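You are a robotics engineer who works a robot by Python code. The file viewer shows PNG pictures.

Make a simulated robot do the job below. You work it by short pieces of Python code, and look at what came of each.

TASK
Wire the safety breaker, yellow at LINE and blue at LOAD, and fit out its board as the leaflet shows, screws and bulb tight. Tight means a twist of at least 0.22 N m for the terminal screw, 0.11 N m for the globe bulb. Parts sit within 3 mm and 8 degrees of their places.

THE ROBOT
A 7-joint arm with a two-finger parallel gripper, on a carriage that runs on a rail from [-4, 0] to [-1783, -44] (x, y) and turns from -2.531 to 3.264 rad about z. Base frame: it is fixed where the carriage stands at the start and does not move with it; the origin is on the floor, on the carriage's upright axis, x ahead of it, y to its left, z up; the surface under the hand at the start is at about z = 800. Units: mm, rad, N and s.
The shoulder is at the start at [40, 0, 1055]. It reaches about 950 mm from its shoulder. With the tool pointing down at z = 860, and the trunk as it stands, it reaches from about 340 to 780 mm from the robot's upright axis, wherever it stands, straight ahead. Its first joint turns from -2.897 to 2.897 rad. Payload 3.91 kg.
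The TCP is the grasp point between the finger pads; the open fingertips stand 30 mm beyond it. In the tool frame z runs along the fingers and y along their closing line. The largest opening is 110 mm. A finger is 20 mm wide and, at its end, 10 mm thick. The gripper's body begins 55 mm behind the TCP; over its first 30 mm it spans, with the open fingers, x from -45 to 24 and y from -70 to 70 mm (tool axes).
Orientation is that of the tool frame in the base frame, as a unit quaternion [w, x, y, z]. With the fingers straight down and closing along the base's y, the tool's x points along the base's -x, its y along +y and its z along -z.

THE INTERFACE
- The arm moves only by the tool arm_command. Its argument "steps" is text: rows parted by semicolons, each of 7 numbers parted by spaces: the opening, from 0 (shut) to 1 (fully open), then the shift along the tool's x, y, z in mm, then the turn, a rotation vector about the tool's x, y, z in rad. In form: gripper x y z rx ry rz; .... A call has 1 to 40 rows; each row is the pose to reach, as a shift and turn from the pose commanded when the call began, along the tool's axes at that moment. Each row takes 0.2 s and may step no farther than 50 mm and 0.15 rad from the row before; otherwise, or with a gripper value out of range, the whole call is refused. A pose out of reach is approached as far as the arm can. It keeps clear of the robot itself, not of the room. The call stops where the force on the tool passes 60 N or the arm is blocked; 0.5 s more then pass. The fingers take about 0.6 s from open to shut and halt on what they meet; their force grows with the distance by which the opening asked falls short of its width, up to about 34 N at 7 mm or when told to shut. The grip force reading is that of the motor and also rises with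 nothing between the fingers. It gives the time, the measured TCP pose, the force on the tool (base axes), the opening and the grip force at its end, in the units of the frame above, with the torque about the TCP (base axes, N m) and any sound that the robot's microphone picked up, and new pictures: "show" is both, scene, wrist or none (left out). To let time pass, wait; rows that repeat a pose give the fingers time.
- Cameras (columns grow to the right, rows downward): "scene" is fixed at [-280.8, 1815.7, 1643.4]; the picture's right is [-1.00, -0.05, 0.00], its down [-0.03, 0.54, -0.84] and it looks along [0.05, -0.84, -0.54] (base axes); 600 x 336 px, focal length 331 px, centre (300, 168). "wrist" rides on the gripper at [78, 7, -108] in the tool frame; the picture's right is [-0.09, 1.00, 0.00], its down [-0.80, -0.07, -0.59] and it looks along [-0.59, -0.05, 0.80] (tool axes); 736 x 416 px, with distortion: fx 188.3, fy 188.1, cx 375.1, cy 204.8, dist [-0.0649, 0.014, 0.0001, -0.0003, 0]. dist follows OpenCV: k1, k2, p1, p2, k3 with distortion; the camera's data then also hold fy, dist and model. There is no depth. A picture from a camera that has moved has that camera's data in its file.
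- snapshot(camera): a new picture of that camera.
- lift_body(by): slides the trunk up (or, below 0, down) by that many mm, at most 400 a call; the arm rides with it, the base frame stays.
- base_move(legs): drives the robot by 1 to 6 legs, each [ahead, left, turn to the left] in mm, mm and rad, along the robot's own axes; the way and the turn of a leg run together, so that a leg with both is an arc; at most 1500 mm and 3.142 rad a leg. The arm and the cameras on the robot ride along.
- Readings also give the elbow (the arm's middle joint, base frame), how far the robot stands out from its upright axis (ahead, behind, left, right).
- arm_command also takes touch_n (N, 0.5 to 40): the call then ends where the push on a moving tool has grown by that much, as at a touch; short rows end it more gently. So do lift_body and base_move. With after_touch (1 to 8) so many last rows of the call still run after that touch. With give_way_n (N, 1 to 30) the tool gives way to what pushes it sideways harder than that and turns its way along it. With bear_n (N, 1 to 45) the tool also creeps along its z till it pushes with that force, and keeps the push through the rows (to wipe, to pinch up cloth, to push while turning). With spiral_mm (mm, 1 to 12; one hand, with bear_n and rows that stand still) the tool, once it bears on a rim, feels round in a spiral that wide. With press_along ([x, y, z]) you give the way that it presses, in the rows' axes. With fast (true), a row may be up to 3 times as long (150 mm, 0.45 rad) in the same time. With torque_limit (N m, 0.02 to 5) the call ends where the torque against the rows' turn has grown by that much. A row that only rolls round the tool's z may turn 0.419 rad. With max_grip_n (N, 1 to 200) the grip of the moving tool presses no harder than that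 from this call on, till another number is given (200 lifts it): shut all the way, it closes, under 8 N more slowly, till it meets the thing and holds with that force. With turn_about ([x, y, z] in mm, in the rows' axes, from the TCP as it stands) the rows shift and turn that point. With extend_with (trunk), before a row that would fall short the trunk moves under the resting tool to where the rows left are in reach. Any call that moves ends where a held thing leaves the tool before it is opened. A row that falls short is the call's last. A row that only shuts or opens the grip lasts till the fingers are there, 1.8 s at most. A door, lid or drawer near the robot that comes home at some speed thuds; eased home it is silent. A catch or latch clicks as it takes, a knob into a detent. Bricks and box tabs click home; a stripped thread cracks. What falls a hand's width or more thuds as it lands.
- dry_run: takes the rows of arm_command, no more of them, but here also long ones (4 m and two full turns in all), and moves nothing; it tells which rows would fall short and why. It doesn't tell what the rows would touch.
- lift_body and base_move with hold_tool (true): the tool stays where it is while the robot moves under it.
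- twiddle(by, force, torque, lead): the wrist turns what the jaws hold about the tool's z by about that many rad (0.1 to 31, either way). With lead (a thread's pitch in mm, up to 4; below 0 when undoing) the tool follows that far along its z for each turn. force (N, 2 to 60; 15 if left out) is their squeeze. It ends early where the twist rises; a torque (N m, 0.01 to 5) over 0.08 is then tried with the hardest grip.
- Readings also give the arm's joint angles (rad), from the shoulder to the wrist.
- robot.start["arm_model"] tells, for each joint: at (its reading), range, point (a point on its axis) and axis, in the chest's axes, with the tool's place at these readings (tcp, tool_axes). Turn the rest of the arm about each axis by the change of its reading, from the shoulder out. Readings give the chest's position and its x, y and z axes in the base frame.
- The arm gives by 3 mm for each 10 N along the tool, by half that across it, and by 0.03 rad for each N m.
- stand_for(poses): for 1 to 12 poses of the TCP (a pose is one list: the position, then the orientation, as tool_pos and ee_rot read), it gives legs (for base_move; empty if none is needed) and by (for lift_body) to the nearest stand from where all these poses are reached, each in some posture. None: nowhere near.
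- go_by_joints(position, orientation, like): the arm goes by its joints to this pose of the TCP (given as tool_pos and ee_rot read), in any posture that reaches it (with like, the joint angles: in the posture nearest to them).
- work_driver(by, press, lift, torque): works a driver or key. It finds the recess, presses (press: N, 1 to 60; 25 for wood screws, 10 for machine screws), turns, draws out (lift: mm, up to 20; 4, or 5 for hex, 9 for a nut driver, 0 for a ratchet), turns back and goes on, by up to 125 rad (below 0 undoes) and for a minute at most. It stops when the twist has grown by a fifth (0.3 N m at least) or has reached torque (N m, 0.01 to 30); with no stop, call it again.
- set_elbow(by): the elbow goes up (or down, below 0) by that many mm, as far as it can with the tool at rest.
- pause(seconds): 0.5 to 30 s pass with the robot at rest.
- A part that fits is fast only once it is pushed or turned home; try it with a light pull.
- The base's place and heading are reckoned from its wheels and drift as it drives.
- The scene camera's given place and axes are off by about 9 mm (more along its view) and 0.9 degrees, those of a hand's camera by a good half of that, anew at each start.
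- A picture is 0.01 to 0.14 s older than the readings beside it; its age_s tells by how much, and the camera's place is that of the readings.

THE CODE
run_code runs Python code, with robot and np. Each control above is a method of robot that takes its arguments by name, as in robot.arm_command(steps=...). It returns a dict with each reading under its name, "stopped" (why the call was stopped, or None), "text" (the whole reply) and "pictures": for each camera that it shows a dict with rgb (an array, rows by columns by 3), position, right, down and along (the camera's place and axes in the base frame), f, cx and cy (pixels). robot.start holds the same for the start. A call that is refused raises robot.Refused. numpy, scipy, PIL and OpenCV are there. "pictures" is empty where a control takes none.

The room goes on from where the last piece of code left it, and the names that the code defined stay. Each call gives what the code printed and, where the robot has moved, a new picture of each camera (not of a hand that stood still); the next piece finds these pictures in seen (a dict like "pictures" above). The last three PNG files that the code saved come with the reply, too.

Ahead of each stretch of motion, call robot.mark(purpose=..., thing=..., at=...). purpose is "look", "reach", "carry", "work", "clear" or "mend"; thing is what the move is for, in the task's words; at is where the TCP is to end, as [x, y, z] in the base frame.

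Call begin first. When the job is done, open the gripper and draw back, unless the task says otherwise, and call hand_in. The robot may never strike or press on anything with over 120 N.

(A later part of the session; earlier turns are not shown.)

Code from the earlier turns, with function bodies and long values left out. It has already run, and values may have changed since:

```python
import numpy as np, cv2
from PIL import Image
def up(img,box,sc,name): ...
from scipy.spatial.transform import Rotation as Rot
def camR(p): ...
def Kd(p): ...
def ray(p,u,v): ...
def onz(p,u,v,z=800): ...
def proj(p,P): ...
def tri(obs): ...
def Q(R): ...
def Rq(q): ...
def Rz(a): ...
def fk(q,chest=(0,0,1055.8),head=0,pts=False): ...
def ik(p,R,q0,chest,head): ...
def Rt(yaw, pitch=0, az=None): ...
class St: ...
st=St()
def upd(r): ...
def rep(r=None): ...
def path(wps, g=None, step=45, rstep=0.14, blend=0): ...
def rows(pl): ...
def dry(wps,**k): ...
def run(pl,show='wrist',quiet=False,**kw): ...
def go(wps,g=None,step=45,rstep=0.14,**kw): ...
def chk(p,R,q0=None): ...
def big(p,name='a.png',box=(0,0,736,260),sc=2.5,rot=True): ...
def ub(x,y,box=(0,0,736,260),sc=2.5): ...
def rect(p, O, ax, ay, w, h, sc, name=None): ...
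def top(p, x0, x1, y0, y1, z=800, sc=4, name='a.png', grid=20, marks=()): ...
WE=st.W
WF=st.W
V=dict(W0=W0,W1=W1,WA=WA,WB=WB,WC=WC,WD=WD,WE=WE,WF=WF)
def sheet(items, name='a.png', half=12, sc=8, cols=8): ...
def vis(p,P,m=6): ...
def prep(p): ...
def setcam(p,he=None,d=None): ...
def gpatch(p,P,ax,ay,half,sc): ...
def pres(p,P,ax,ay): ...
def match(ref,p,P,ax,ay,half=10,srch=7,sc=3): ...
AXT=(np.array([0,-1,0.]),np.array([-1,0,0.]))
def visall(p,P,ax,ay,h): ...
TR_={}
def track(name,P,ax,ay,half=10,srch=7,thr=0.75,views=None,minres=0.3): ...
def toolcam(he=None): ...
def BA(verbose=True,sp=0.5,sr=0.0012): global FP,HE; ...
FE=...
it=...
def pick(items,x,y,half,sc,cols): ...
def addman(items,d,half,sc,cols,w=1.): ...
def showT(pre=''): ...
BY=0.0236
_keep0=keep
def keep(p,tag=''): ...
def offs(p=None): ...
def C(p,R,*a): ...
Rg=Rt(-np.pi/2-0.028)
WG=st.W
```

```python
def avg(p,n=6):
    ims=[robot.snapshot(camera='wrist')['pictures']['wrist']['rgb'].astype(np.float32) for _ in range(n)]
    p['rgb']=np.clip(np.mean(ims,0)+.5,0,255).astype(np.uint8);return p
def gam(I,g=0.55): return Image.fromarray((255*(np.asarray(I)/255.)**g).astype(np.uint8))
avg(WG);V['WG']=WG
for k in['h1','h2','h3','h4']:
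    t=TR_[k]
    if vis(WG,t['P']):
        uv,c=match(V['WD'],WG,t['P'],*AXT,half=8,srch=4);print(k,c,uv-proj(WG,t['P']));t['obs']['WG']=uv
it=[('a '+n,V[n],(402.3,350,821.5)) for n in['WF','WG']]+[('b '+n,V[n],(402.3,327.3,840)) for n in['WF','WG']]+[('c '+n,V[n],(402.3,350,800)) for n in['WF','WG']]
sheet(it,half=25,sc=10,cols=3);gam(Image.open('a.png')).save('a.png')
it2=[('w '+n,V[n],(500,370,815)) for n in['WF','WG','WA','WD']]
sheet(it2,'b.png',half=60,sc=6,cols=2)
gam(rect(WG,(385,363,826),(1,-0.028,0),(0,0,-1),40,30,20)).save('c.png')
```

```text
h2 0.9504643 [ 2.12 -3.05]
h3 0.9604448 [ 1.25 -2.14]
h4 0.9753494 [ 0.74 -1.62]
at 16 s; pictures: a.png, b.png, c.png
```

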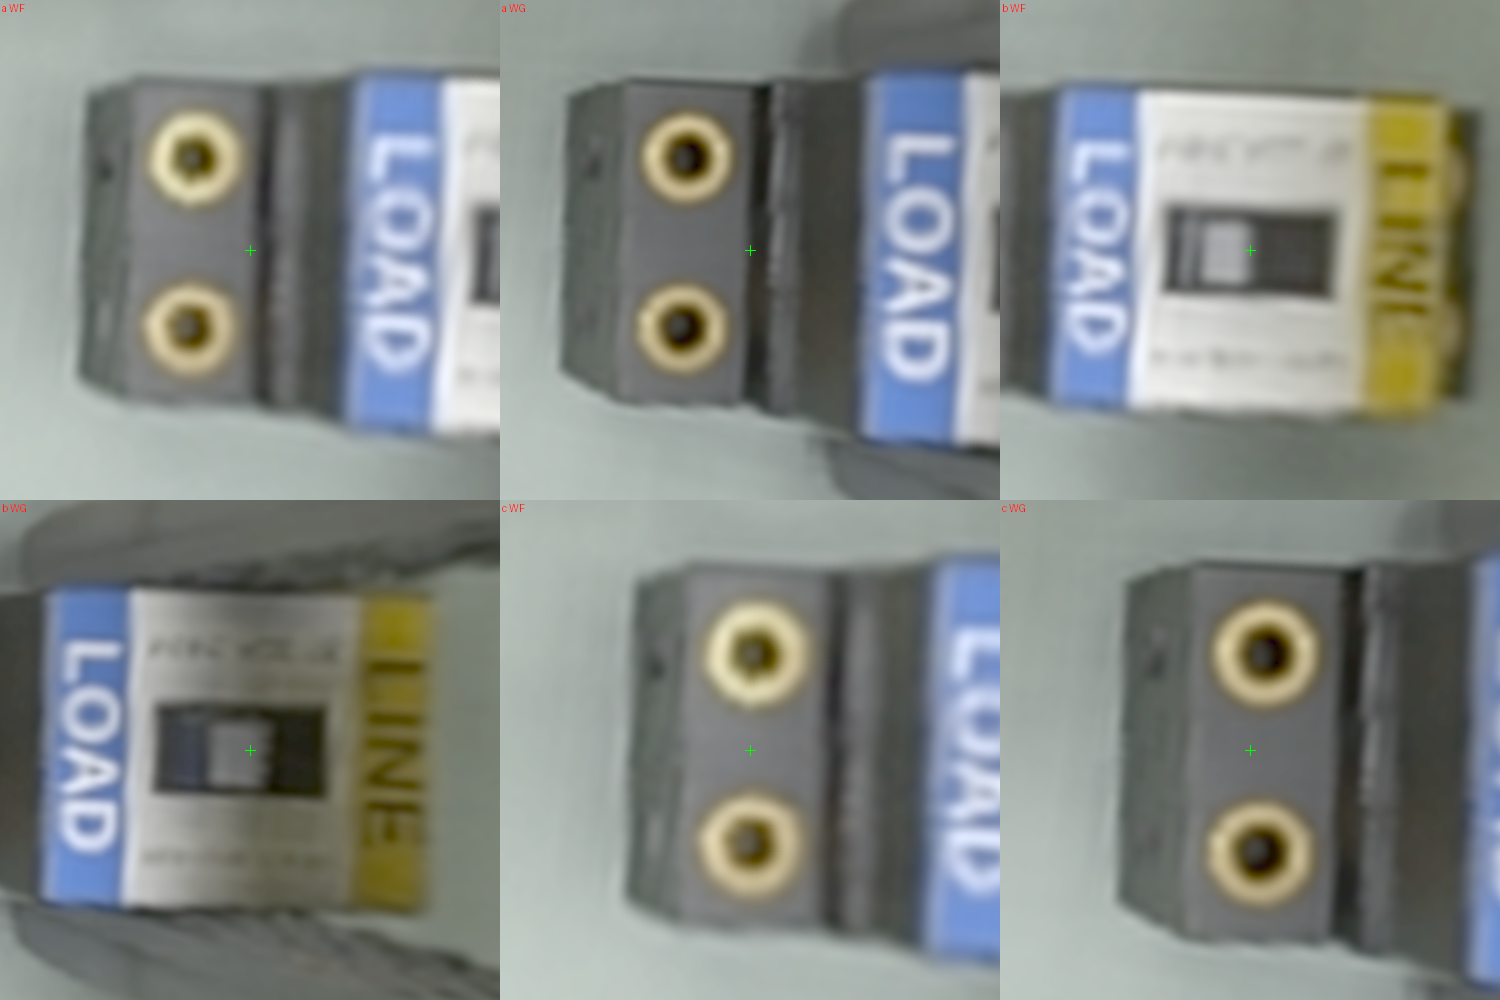

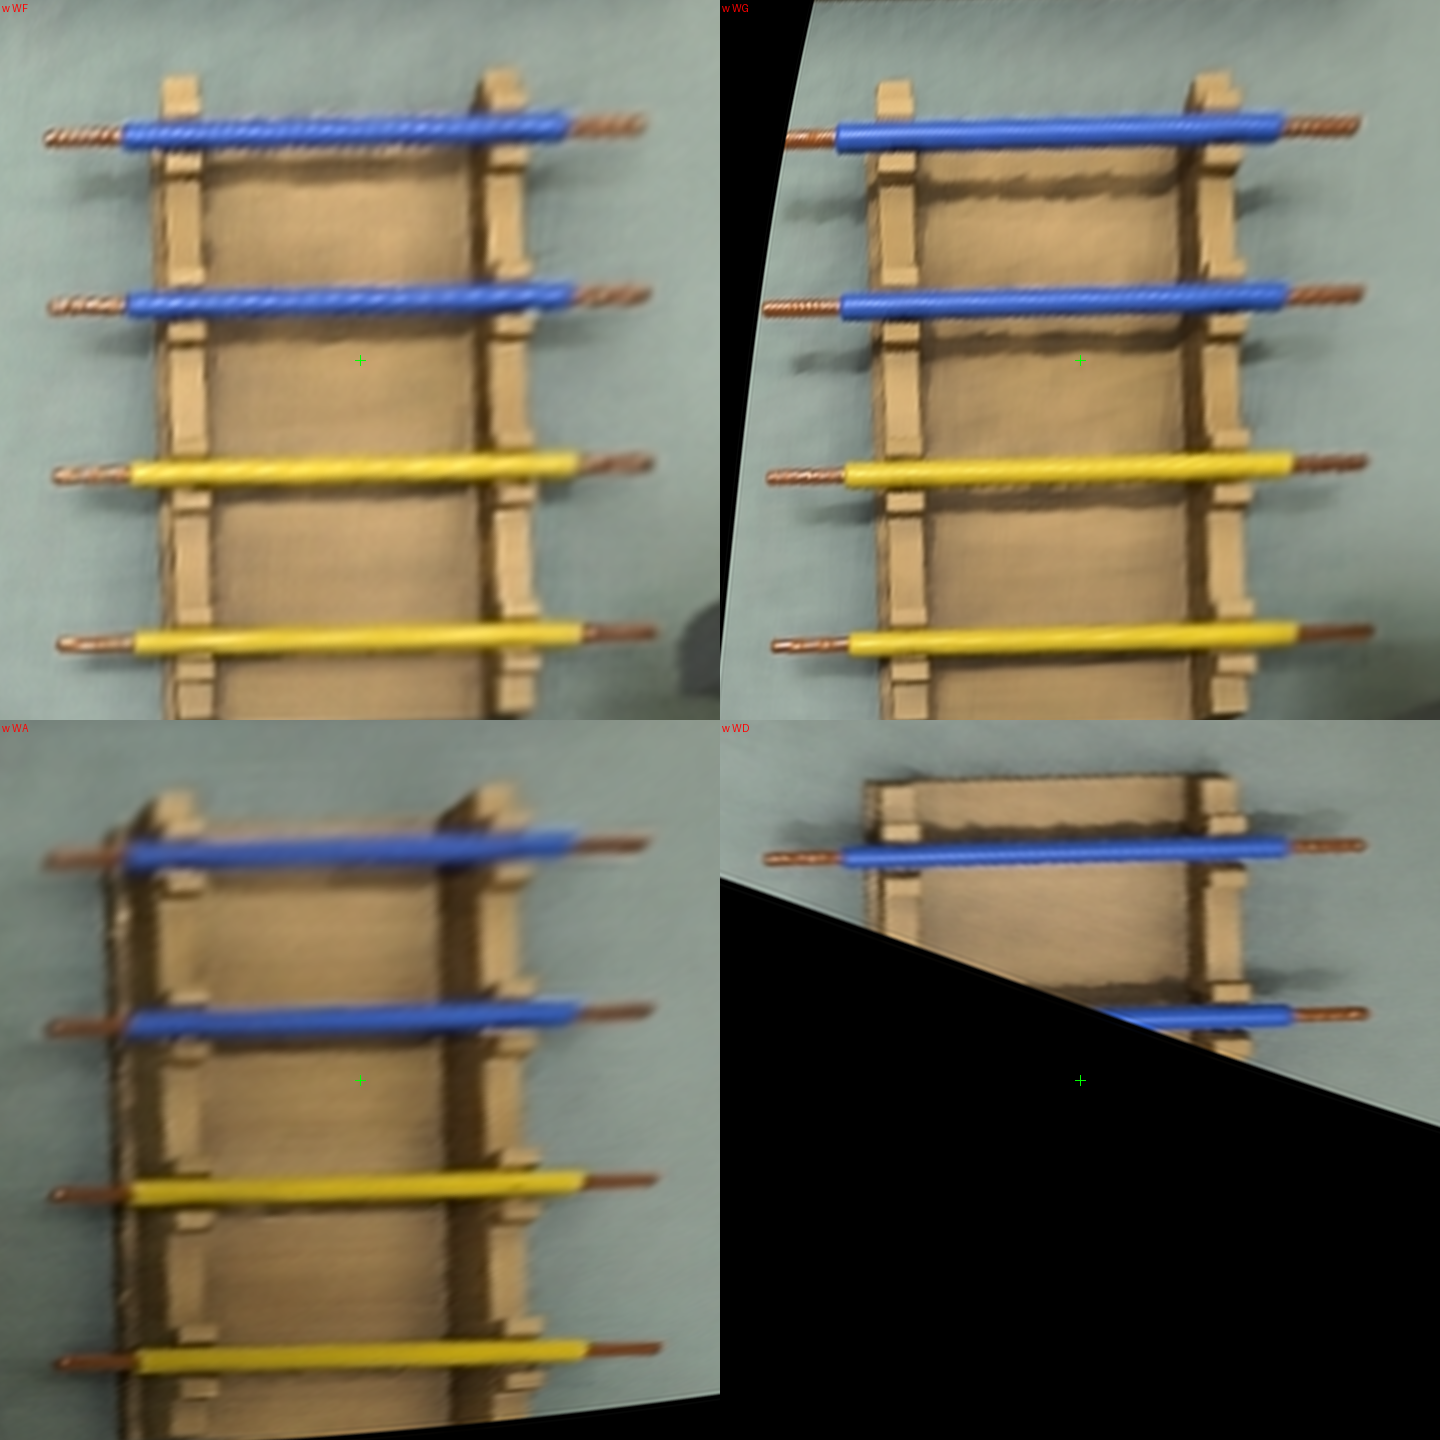

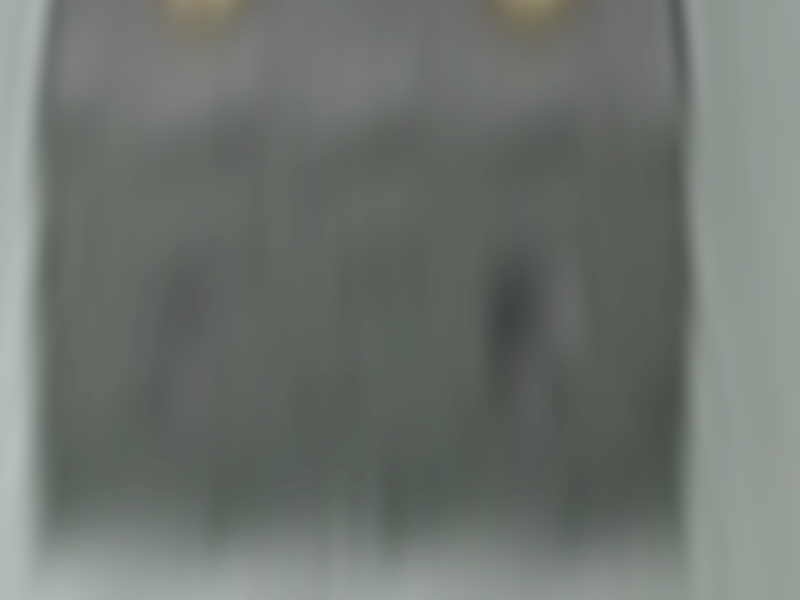

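```python
addman(it2,{'w3a':[(123,137),(836,139),(125,857),(842,858)],'w3b':[(568,126),(1283,127),(576,845),(1290,847)],
 'w2a':[(127,306),(841,308),(129,1025)],'w2b':[(574,295),(1287,295),(578,1013),(1292,1016)],
 'w1a':[(131,475),(846,476),(133,1194)],'w1b':[(578,464),(1293,464),(584,1182)],
 'w0a':[(136,643),(850,645),(138,1361)],'w0b':[(583,633),(1298,633),(589,1350)]},60,6,2)
BA();showT('w')
def intool(p,X): return p['eR'].T@(np.array(X)-p['ep'])
# in-hand: use rays in WG at known heights
def repick(items,pts,half,sc,cols,olds): pass
it=[('a WG',WG,(402.3,350,821.5)),('b WG',WG,(402.3,327.3,840))]
sheet(it,half=25,sc=14,cols=2);gam(Image.open('a.png')).save('a.png')
print(WG['ep'],WG['eR'])
```

```text
HE [-1.76 -2.44  0.81] [5.54 7.96 3.73] sd [0.32 0.22 0.55] [1.14 1.42 0.91] FP [ 0.46  0.82 -0.53] fing [-0.17  0.06 -0.01  0.97 -0.34  0.38 -0.16 -0.2  -0.2  -0.09  0.24  0.39  0.26 -0.27 -0.55 -1.3 ]
W0 [-0.22  0.05  0.15] [ 0.47  0.06 -0.33] 15 med err 0.1
W1 [ 0.    0.09 -0.02] [0.16 0.1  0.23] 6 med err 0.32
WA [-0.56  0.26  0.01] [ 0.55 -0.46  0.26] 24 med err 0.14
WB [ 0.08 -0.51 -0.27] [-0.46  0.03 -0.26] 54 med err 0.05
WC [-0.29  0.64  0.27] [0.48 0.07 0.29] 20 med err 0.07
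WD [-0.22  0.21 -0.04] [ 0.28  0.62 -0.08] 42 med err 0.05
WE [ 0.93  0.12 -0.31] [ 0.2   0.21 -0.27] 25 med err 0.03
WF [-0.11 -0.15  0.11] [-0.27 -0.01  0.3 ] 18 med err 0.11
WG [ 0.18 -0.67  0.09] [-0.16  0.04 -1.13] 11 med err 0.07
w3a [536.84 409.72 815.5 ] {'WF': 0.13, 'WG': 0.03, 'WA': 0.05, 'WD': 0.16}
w3b [538.59 335.46 815.72] {'WF': 0.32, 'WG': 0.08, 'WA': 0.38, 'WD': 0.1}
w2a [508.98 408.96 815.19] {'WF': 0.07, 'WG': 0.03, 'WA': 0.02}
w2b [510.57 334.94 815.78] {'WF': 0.16, 'WG': 0.03, 'WA': 0.12, 'WD': 0.22}
w1a [480.93 408.23 815.18] {'WF': 0.14, 'WG': 0.16, 'WA': 0.12}
w1b [482.43 334.14 816.04] {'WF': 0.09, 'WG': 0.04, 'WA': 0.09}
w0a [452.96 407.52 814.99] {'WF': 0.05, 'WG': 0.12, 'WA': 0.16}
w0b [454.58 333.18 815.75] {'WF': 0.16, 'WG': 0.07, 'WA': 0.19}
[402.53 326.88 842.25] [[ 0.03  1.   -0.  ]
 [ 1.   -0.03 -0.  ]
 [-0.   -0.   -1.  ]]
at 16 s; pictures: a.png
```

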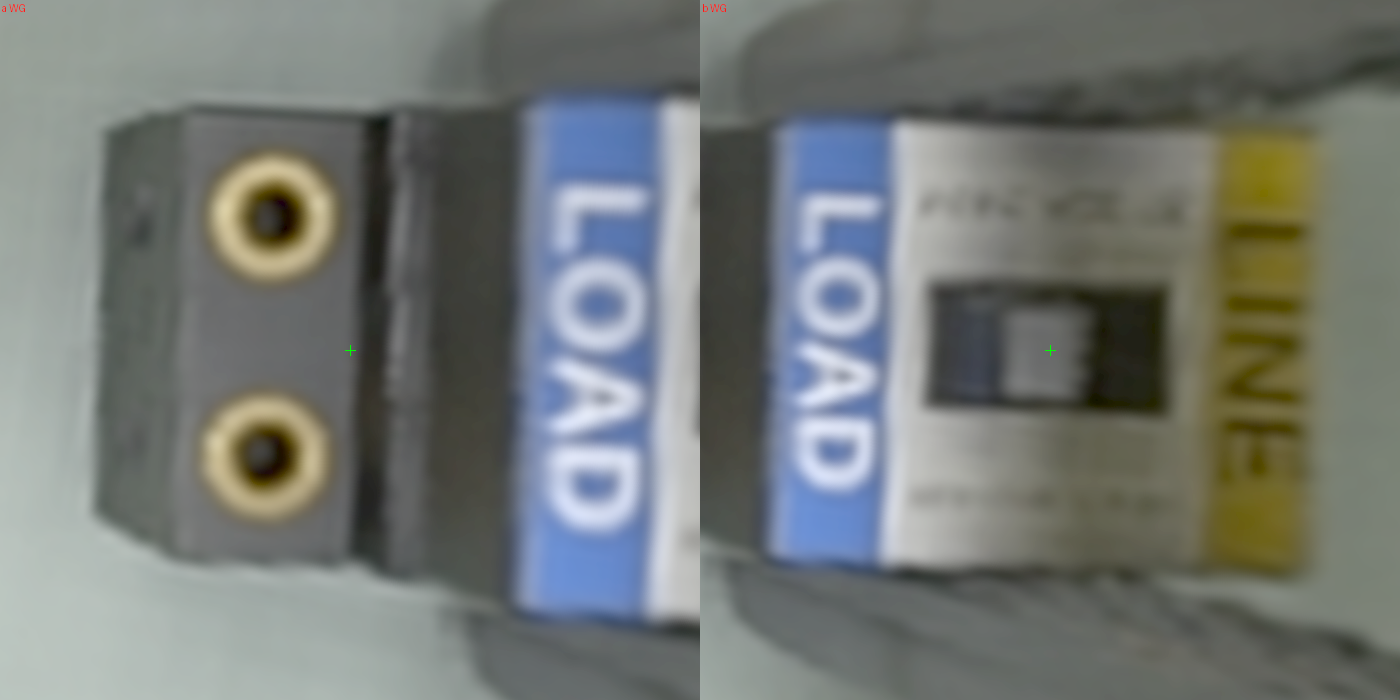

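```python
offs(WG)
brk_t=intool(WG,(402.4,327.6,800));print(brk_t)
Rp=Rt(np.pi/2+BY);BC=np.array([396.55,599.6,811.5]);pp=BC-Rp@brk_t;print(pp)
robot.mark(purpose='carry',thing='safety breaker',at=pp.tolist())
go([((402.5,330,880),Rt(-1.55)),((405,380,905),Rt(-0.9)),((403,490,905),Rt(0.5)),((398,585,895),Rt(1.4)),(pp+[0,0,16],Rp)])
WH=avg(st.W);V['WH']=WH
big(WH,rot=False,box=(250,0,600,250),sc=4.5)
it=[(k+' WH',WH,TR_[k]['P']) for k in['c_nr','c_fr','c_fl','tLAMP','tSOCK','spinR','lpin','s1','s2'] if vis(WH,TR_[k]['P'])]
sheet(it,'b.png',half=12,sc=10,cols=6)
```

```text
est [402.53 326.88 842.25] offset [0.77 2.15 0.64] [ 7.14  2.42 -5.46]
[ 0.87 -0.   42.25]
[396.53 600.47 853.75]
t 21.8 p [395.3, 597.9, 867.7] z [0.001, 0.004, -1.0] y [-1.0, -0.025, -0.001] F [-0.7, -1.0, -0.4] T [0.02, 0.01, -0.01] w 32.5 gf 33.9 q [0.099, 1.073, 0.429, 1.054, -0.424, 1.093, -0.387] stop None
    {"joints allow a turn about the tool's z of": [3.84, -2.793]}
at 22 s; pictures: scene, wrist, a.png, b.png
```

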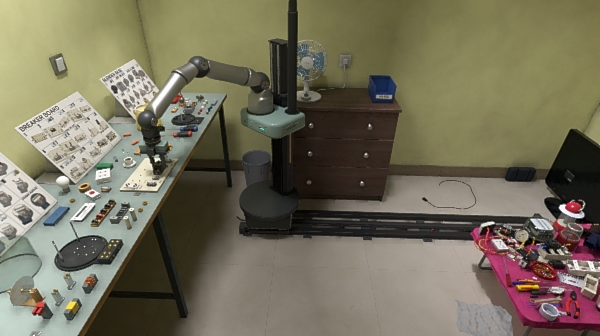

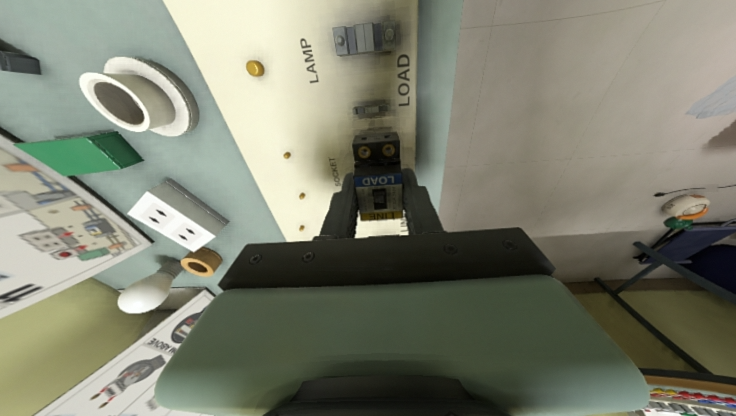

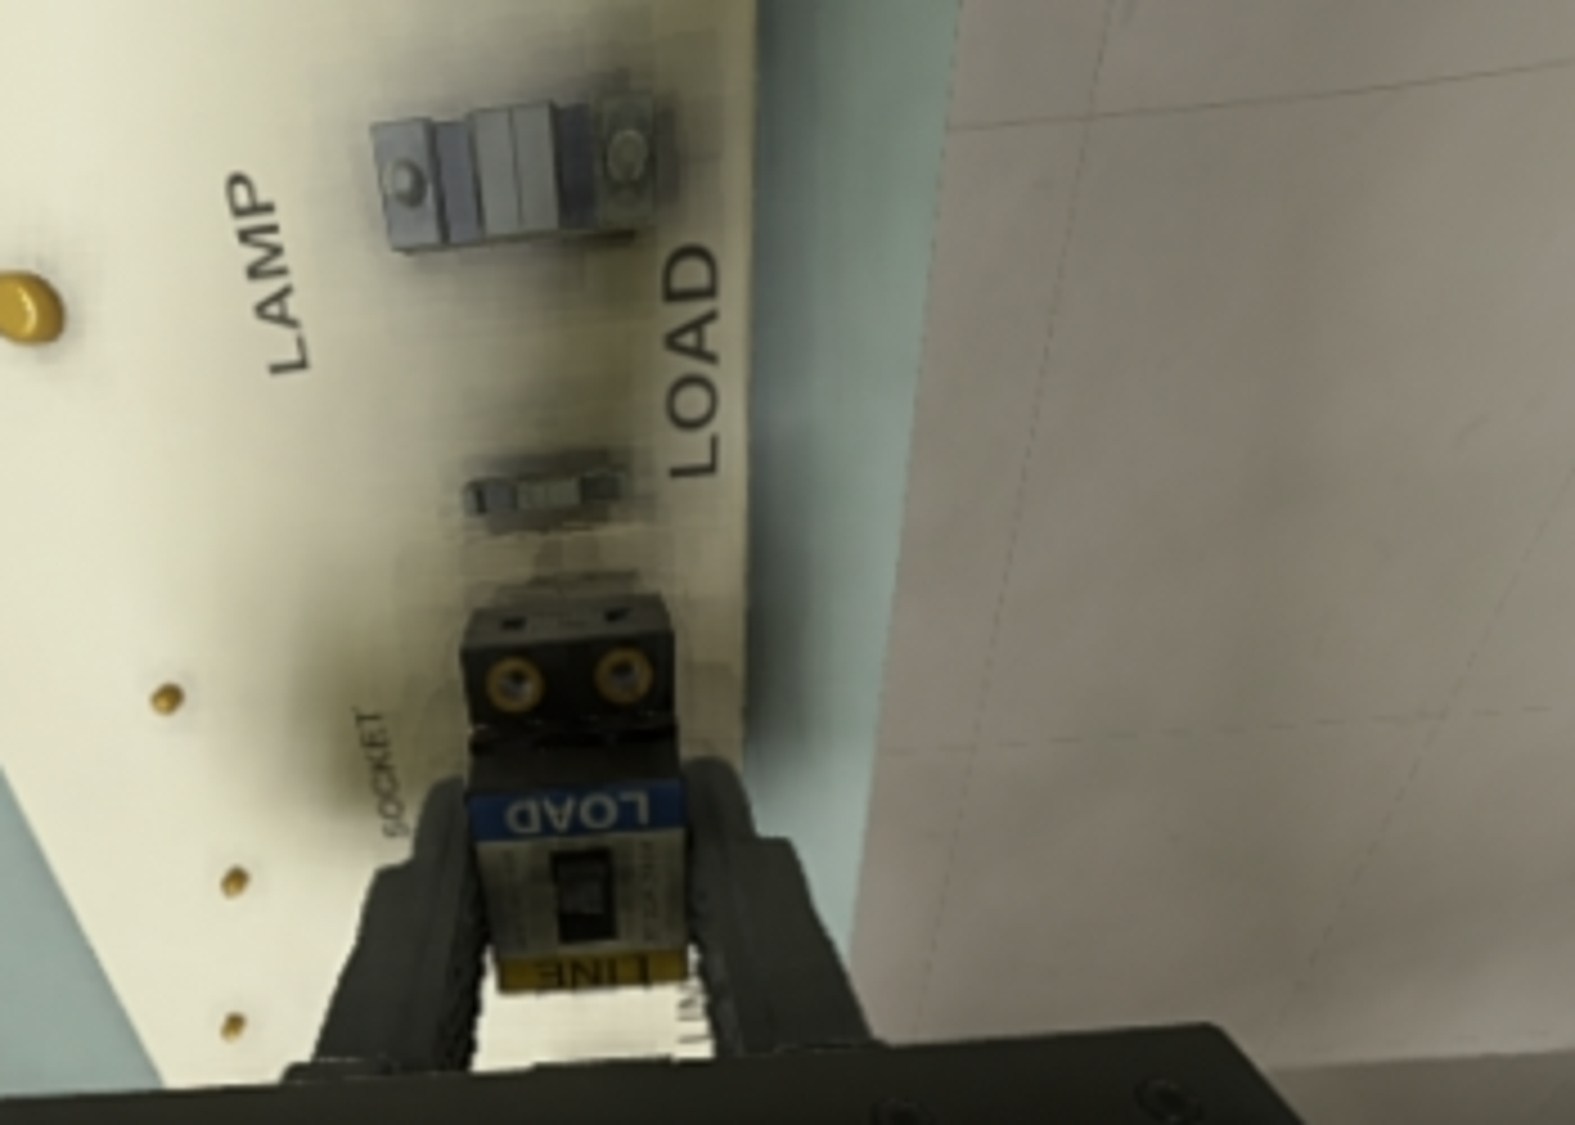

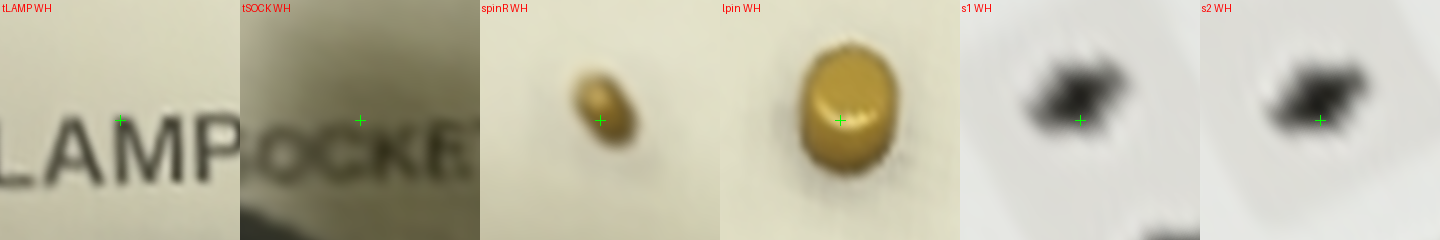

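```python
DEAD={'b_r1','b_r2','b_w1','b_w2','b_w3','b_w4'}
NOAUTO={'pinL','pinR','spinR','lpin'}
def link(n,srch=4,thr=0.75,only=None,skip=()):
    p=V[n];got=[]
    for k,t in TR_.items():
        if k in DEAD or k in NOAUTO or k in skip or (only and k not in only): continue
        ax,ay,h=t.get('ax',AXT[0]),t.get('ay',AXT[1]),t.get('half',6)
        if not visall(p,t['P'],ax,ay,h*0.6) or pres(p,t['P'],ax,ay)<0.4: continue
        c_=[m for m in t['obs'] if m!=n]
        ref=max(c_,key=lambda m:min(pres(V[m],t['P'],ax,ay),1.2)+0.2*visall(V[m],t['P'],ax,ay,h))
        uv,c=match(V[ref],p,t['P'],ax,ay,h,srch)
        if uv is not None and c>thr:
            t['obs'][n]=uv;got.append((k,round(float(c),2),np.round(uv-proj(p,t['P']),1).tolist()))
    print(n,len(got),[g for g in got if g[0][0]!='L'])
addman(it,{'spinR':[(604,110)],'lpin':[(849,110)]},12,10,6)
link('WH')
for k,P in {'tLO':(377,536,811.5),'tAD':(377,522,811.5),'tLA':(441,518,811.5),'tMP':(441,505,811.5),'tET':(438,592,811.5)}.items(): track(k,P,*AXT,half=7,srch=4,thr=0.7,views=['WE','WH','WA'])
BA();showT('t');showT('pin');showT('lp');showT('s');print(WH['ep'])
it=[('g '+n,V[n],(399,525,822)) for n in['WH','WE']]
sheet(it,half=40,sc=11,cols=2);gam(Image.open('a.png'),.7).save('a.png')
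```

```text
WH 9 [('tLAMP', 0.82, [-2.0, -1.4]), ('tSOCK', 0.77, [-1.3, -0.9]), ('s1', 0.98, [-1.5, 0.2]), ('s2', 0.98, [-1.6, 0.2])]
HE [-1.83 -2.49  1.  ] [4.94 7.42 3.92] sd [0.3  0.17 0.54] [0.83 1.34 0.87] FP [ 0.44  0.75 -0.62] fing [-0.19  0.06 -0.02  0.97 -0.4   0.35 -0.21 -0.23 -0.27 -0.06  0.18  0.41  0.25 -0.31 -0.56 -1.35]
W0 [-0.31 -0.2   0.04] [ 0.2  -0.11 -0.24] 15 med err 0.11
W1 [ 0.02 -0.06  0.02] [-0.08  0.02  0.01] 6 med err 0.32
WA [-0.59  0.05  0.07] [ 0.42 -0.57  0.24] 24 med err 0.16
WB [ 0.05 -0.6  -0.23] [-0.69  0.03 -0.15] 54 med err 0.06
WC [-0.29  0.6   0.28] [0.51 0.07 0.29] 20 med err 0.06
WD [-0.25  0.13  0.09] [0.28 0.6  0.16] 42 med err 0.06
WE [ 1.17  0.04 -0.24] [0.26 0.15 0.09] 30 med err 0.05
WF [ 0.06 -0.03  0.08] [-0.21 -0.06  0.36] 18 med err 0.11
WG [ 0.36 -0.57  0.09] [-0.11  0.05 -1.12] 11 med err 0.07
WH [-0.51  0.46 -0.19] [ 0.11  0.77 -0.75] 16 med err 0.07
tLAMP [444.09 511.7  811.25] {'WE': 0.14, 'W0': 0.05, 'WH': 0.07}
tSOCK [441.99 599.98 811.56] {'WE': 0.09, 'W0': 0.15, 'WH': 0.23}
tLO [376.32 536.66 811.06] {'WH': 0.04, 'WE': 0.05}
tAD [376.31 522.65 811.25] {'WH': 0.05, 'WE': 0.08}
tLA [440.27 518.59 811.26] {'WH': 0.01, 'WE': 0.01}
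tMP [440.28 505.59 811.  ] {'WH': 0.07, 'WE': 0.13}
tET [438.34 591.76 811.3 ] {'WE': 0.01, 'WH': 0.01}
pinL [396.66 611.61 812.77] {'W0': 0.06, 'WE': 0.04}
pinR [397.19 587.56 812.54] {'W0': 0.07, 'WE': 0.04}
lpin [479.13 513.58 814.61] {'W0': 0.07, 'WA': 0.25, 'WE': 0.08, 'WH': 0.14}
s1 [648.93 635.29 827.59] {'W0': 0.06, 'WA': 0.05, 'WD': 0.12, 'WE': 0.07, 'WH': 0.11}
s2 [632.37 626.28 827.55] {'W0': 0.14, 'WA': 0.12, 'WD': 0.07, 'WE': 0.07, 'WH': 0.07}
spinR [477.59 579.68 813.61] {'W0': 0.2, 'WA': 0.22, 'WE': 0.17, 'WH': 0.14}
[395.18 598.35 867.2 ]
at 22 s; pictures: a.png
```

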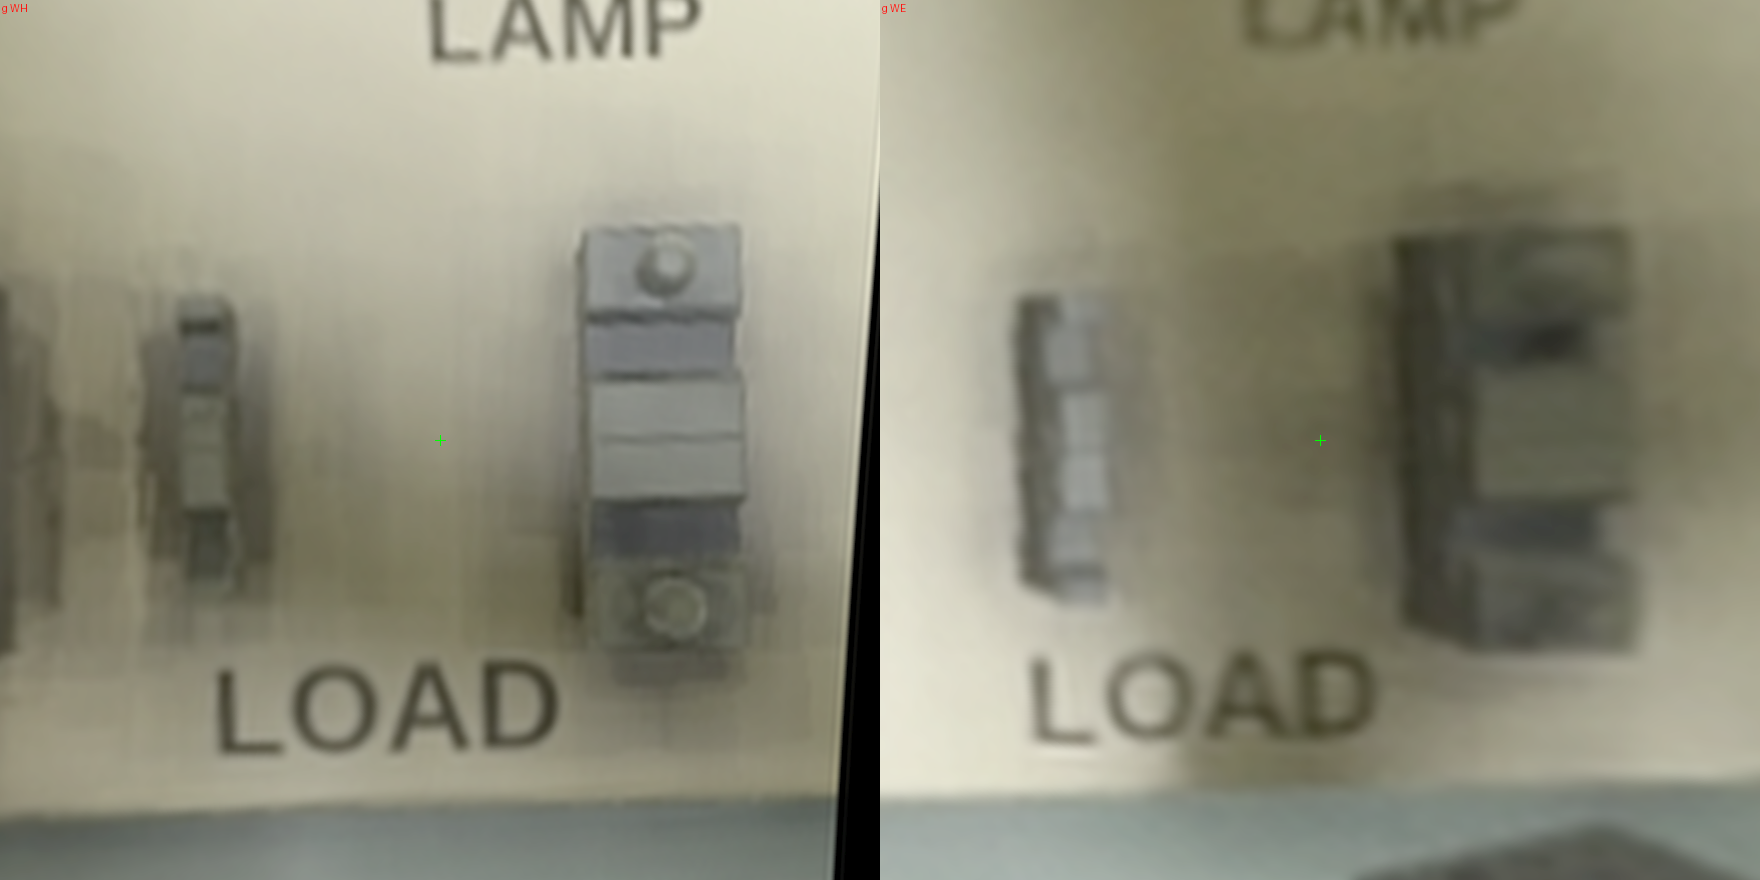

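```python
offs(WH);BZ=811.2
BC=np.array([396.9,599.6,BZ]);pp=BC-Rp@brk_t;print(pp)
r=go([C(pp+[0,0,7],Rp,None,8),C(pp+[0,0,-3],Rp,None,2)],touch_n=8);print(r['text'])
```

```text
est [395.18 598.35 867.2 ] offset [1.35 2.12 2.54] [-3.62  1.3  -1.41]
[396.88 600.47 853.45]
t 23.8 p [396.1, 600.6, 854.8] z [0.001, -0.001, -1.0] y [-1.0, -0.023, -0.001] F [-3.1, -1.4, 0.4] T [0.05, -0.01, 0.02] w 32.5 gf 34.0 q [0.094, 1.1, 0.421, 1.037, -0.428, 1.086, -0.389] stop stopped in row 6: the force on the tool changed by as much as was asked; the commanded pose now lies on the row's line, as far along as the tool got
    {"joints allow a turn about the tool's z of": [3.84, -2.793], 'heard': 'snap', 'stopped in row 6': "the force on the tool changed by as much as was asked; the commanded pose now lies on the row's line, as far along as the tool got"}
clock: 23.8
tool_pos: [396.1, 600.6, 854.8]
ee_rot: [0.0, 0.715, -0.699, 0.001]
wrist_force: [-3.1, -1.4, 0.4]
torque: [0.05, -0.01, 0.02]
gripper_width: 32.5
finger_force: 34.0
joint angles: [0.094, 1.1, 0.421, 1.037, -0.428, 1.086, -0.389]
elbow: [263.9, 293.2, 1195.5]
joints allow a turn about the tool's z of: [3.84, -2.793]
trunk travel left (down, up): [-500.0, 90.0]
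robot x, y, heading: [2.0, -0.1, 0.889]
stands out: [771.0, 1384.0, 1592.0, 233.0]
chest position: [-0.5, -0.7, 1053.5]
chest axes: [[0.6308, 0.776, 0.0002], [-0.776, 0.6308, -0.0001], [-0.0002, -0.0001, 1.0]]
heard: snap
stopped in row 6: the force on the tool changed by as much as was asked; the commanded pose now lies on the row's line, as far along as the tool got
at 24 s; pictures: scene, wrist
```

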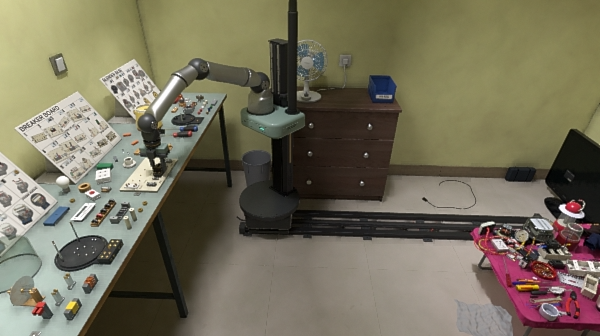

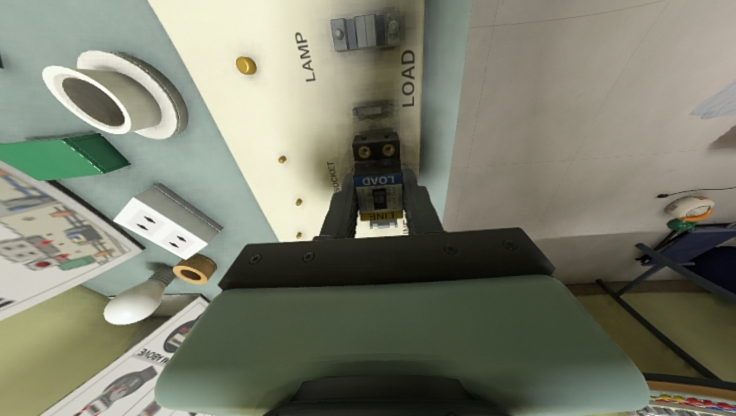

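```python
WI=avg(st.W);V['WI']=WI;link('WI');BA(False);print(WI['ep'],WI['ep']+WI['eR']@brk_t)
robot.mark(purpose='work',thing='safety breaker',at=pp.tolist())
p0=st.cp.copy()
go([(p0+[0,0,-5],None,None,2.5)],show=None)
go([(p0+[0,0,2.5],None,None,4)],show=None)
```

```text
WI 13 [('tLAMP', 0.95, [0.2, -0.3]), ('tSOCK', 0.81, [0.0, -0.1]), ('s1', 0.98, [-0.4, -0.0]), ('s2', 0.98, [-0.4, -0.0]), ('tLO', 0.98, [0.6, 0.1]), ('tAD', 0.99, [0.6, -0.0]), ('tLA', 0.97, [0.2, -0.2]), ('tMP', 0.95, [0.3, -0.4]), ('tET', 0.92, [0.1, 0.0])]
HE [-1.86 -2.51  0.97] [4.9  7.52 3.83] sd [0.29 0.16 0.53] [0.74 1.32 0.85] FP [ 0.44  0.74 -0.66] fing [-0.17  0.06 -0.01  0.97 -0.39  0.35 -0.2  -0.23 -0.26 -0.07  0.18  0.41  0.27 -0.31 -0.55 -1.35]
[396.6  599.95 854.44] [396.65 599.02 812.2 ]
t 24.3 p [396.1, 600.6, 854.8] z [0.001, -0.001, -1.0] y [-1.0, -0.023, -0.001] F [-6.9, -3.5, 13.0] T [-0.1, 0.05, -0.03] w 32.5 gf 33.8 q [0.093, 1.103, 0.421, 1.03, -0.428, 1.087, -0.391] stop None
    {"joints allow a turn about the tool's z of": [3.84, -2.793]}
t 25.0 p [396.1, 600.6, 854.8] z [0.001, -0.001, -1.0] y [-1.0, -0.023, -0.001] F [-5.6, -1.4, -3.4] T [0.08, -0.1, -0.01] w 32.5 gf 34.5 q [0.094, 1.098, 0.421, 1.037, -0.426, 1.086, -0.391] stop None
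    {"joints allow a turn about the tool's z of": [3.84, -2.793]}
at 25 s; pictures: scene, wrist
```

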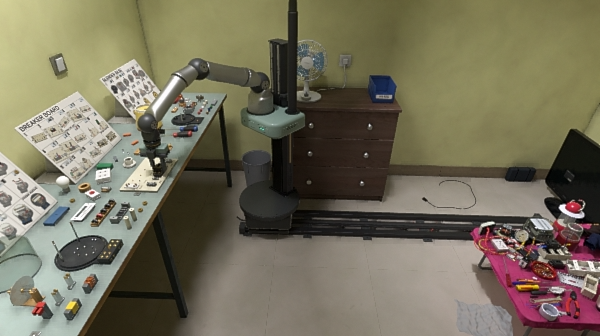

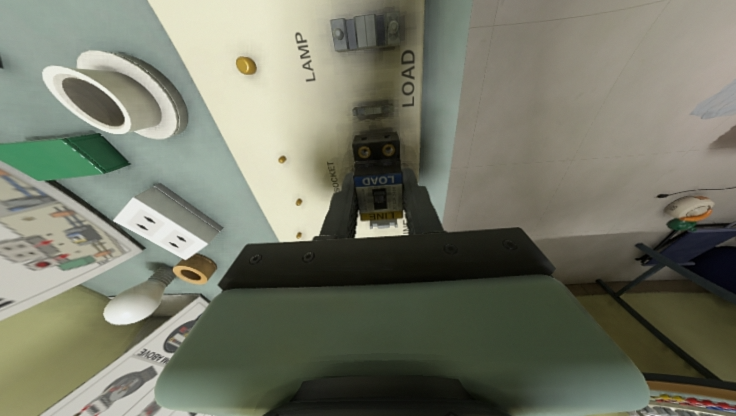

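```python
it=[('g '+n,V[n],(399,504,824)) for n in['WH','WI','WE']]+[('g '+n,V[n],(398,546,824)) for n in['WH','WI','WE']]
sheet(it,half=22,sc=14,cols=3);gam(Image.open('a.png'),.7).save('a.png')
a=rect(WE,(420,511.3,832),(-1,-BY,0),(0,0,-1),44,24,20);b=rect(WE,(420,548.3,832),(-1,-BY,0),(0,0,-1),44,24,20)
gam(np.hstack([a,b]),.6).save('b.png')
```

```text
at 25 s; pictures: a.png, b.png
```

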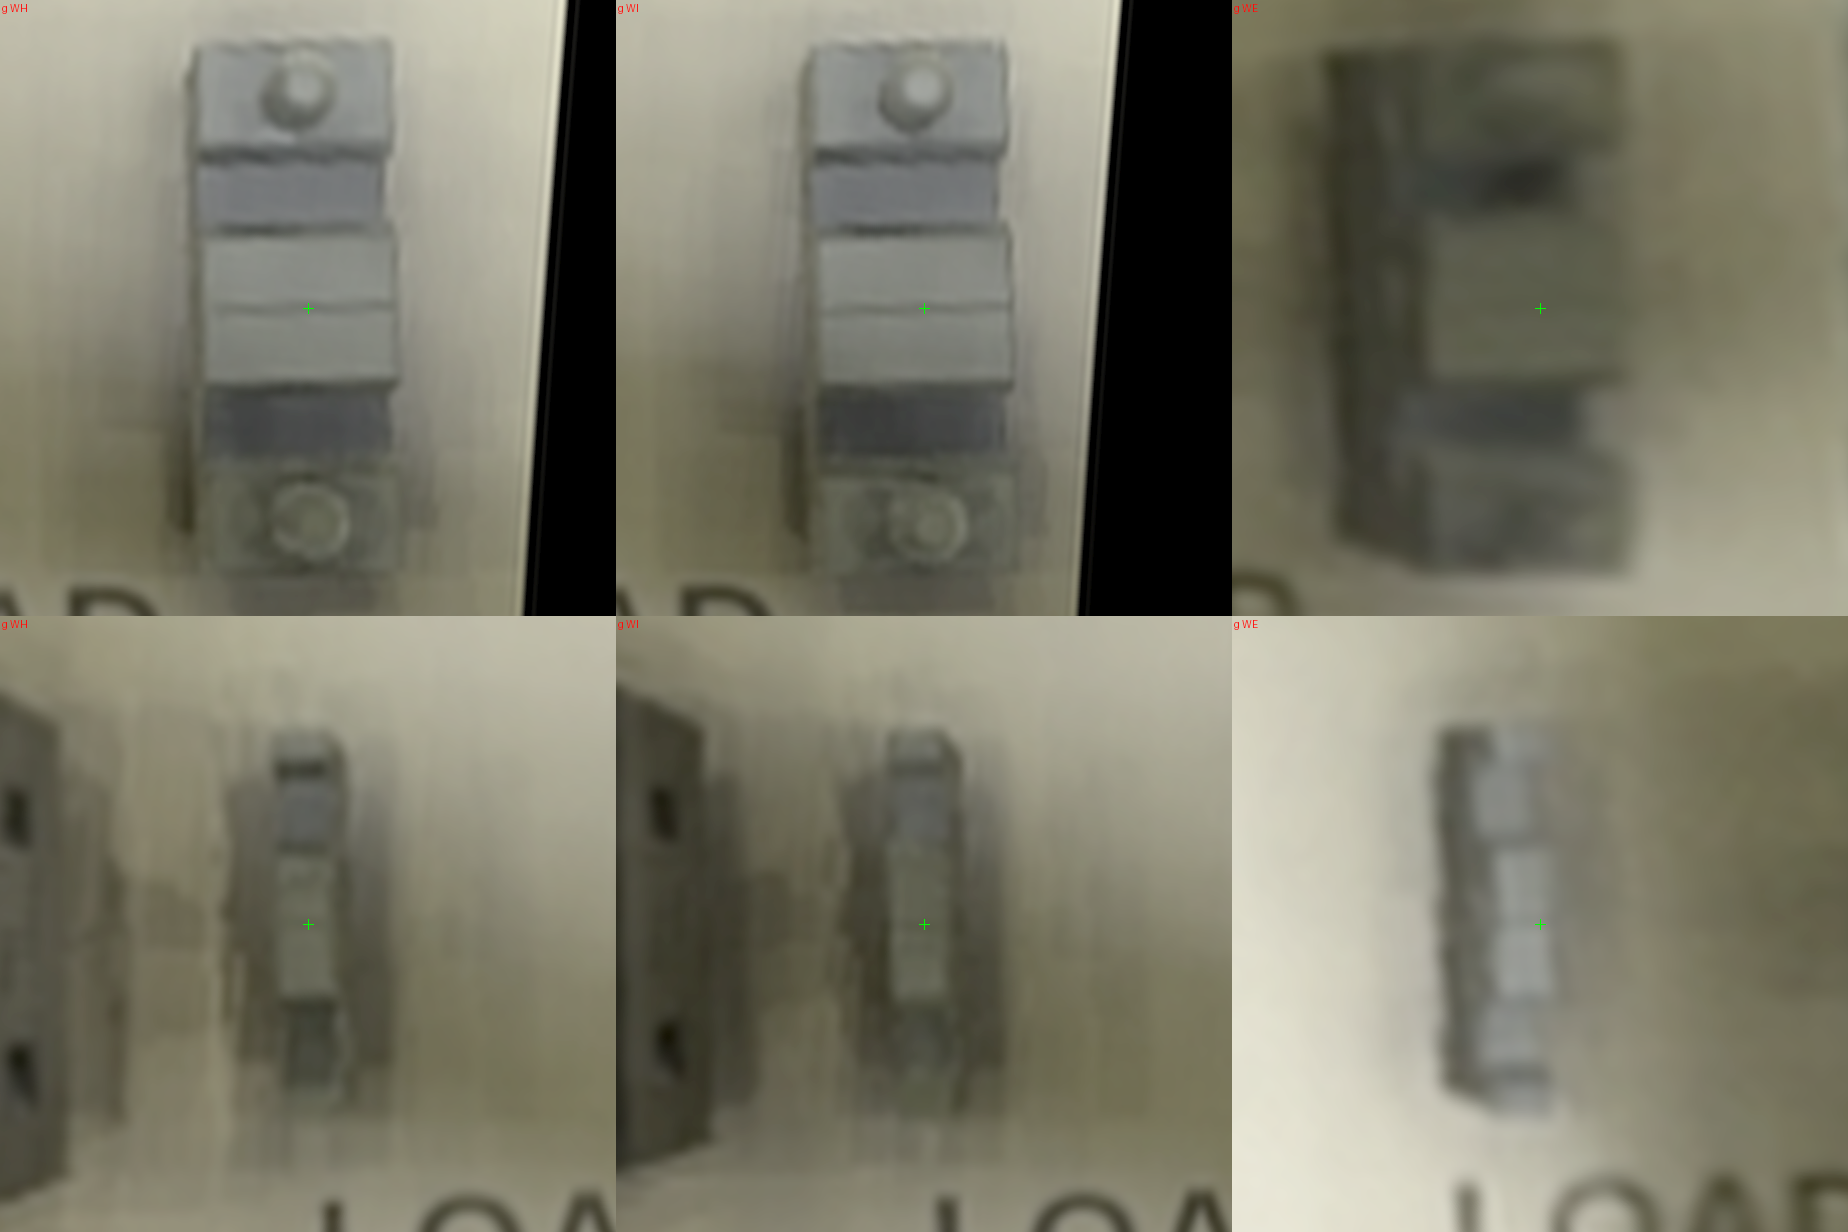

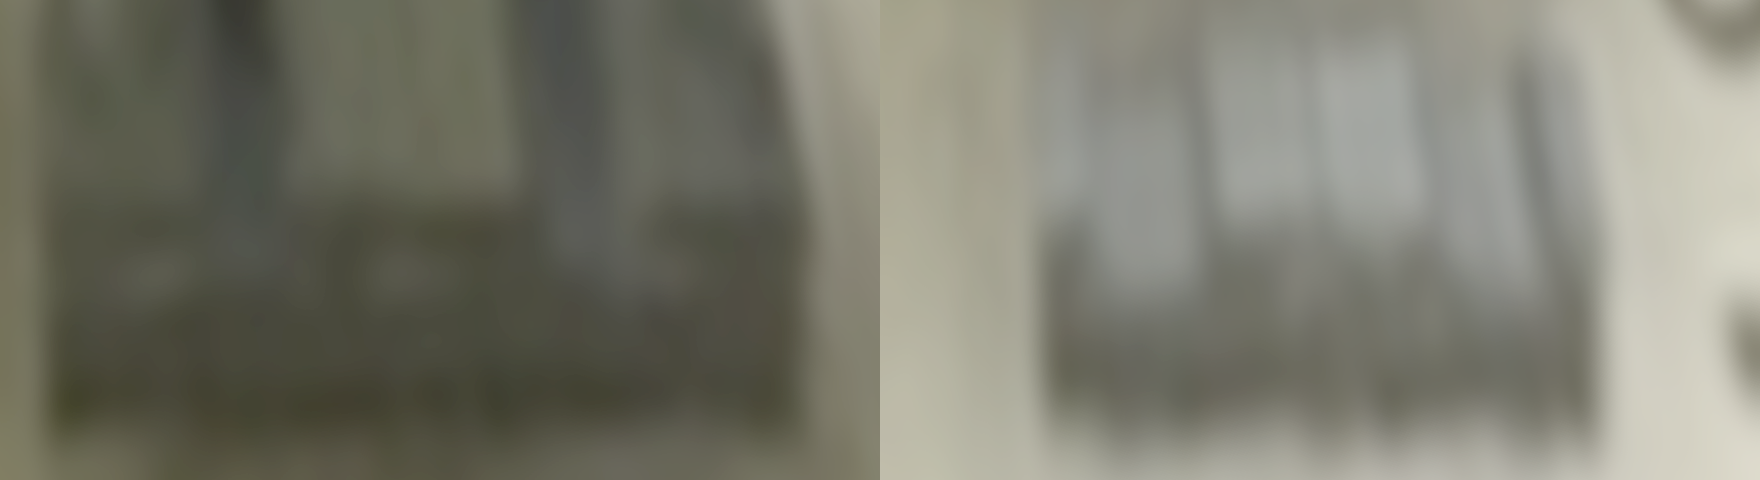

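```python
O=np.array([396.85,599.5,811.2]);U=np.array([np.sin(BY),-np.cos(BY),0]);VV=np.array([np.cos(BY),np.sin(BY),0]);ZZ=np.array([0,0,1.])
def B(u,v,h=0): return O+u*U+v*VV+h*ZZ
def toB(P): d=np.array(P)-O; return np.array([d@U,d@VV,d[2]])
AL=0.48
def wire(i):
    a,b=TR_['w%da'%i]['P'],TR_['w%db'%i]['P'];c=(a+b)/2;c[2]=815.3;return c,np.arctan2(a[1]-b[1],a[0]-b[0])
wc_t=np.array([9.5,0,29.5])+Rt(np.pi/2,AL).T@np.array([0,14.5,4.5]);print(wc_t)
c,yw=wire(0);Rw=Rt(yw,AL);pw=c-Rw@wc_t;print(c,yw,pw)
chk(pw,Rw);Rq_=Rt(np.pi/2+BY,AL);chk(B(-86,8.5,9)-Rq_@wc_t,Rq_)
robot.mark(purpose='clear',thing='safety breaker',at=(p0+[0,0,50]).tolist())
go([(p0,None,0.42),(p0+[0,0,50],None,0.42,30)],show=None,quiet=True)
robot.mark(purpose='reach',thing='yellow wire',at=pw.tolist())
go([((420,480,915),Rt(1.59,0.2),0.3),(pw+[0,5,50],Rt(yw,AL),0.16),(pw+[0,0,22],Rw,0.16,30)])
WJ=avg(st.W);V['WJ']=WJ;link('WJ');big(WJ,rot=False,box=(250,0,600,250),sc=4.5)
```

```text
[-5.44  0.   32.2 ]
[453.95 370.28 815.3 ] 1.5927794692638324 [454.39 350.59 841.35]
[454.4 350.6 841.4] [ 1.03  0.91  0.81  1.92 -0.49  0.35 -0.77] err 0.0
[403.8 666.  846.3] [ 0.24  1.13  0.59  1.16 -0.38  0.58 -0.48] err 0.0
t 27.8 p [458.4, 349.2, 865.0] z [-0.008, 0.459, -0.888] y [-1.0, -0.023, -0.003] F [-0.3, 0.2, -0.6] T [-0.01, -0.02, -0.02] w 17.7 gf 0.1 q [0.979, 0.822, 0.744, 1.911, -0.229, 0.368, -0.974] stop None
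    {"joints allow a turn about the tool's z of": [5.061, -2.793]}
WJ 18 [('h2', 0.85, [-0.6, 0.7]), ('h3', 0.98, [-0.7, 0.9]), ('h4', 0.97, [-0.4, 1.5])]
at 28 s; pictures: scene, wrist, a.png
```

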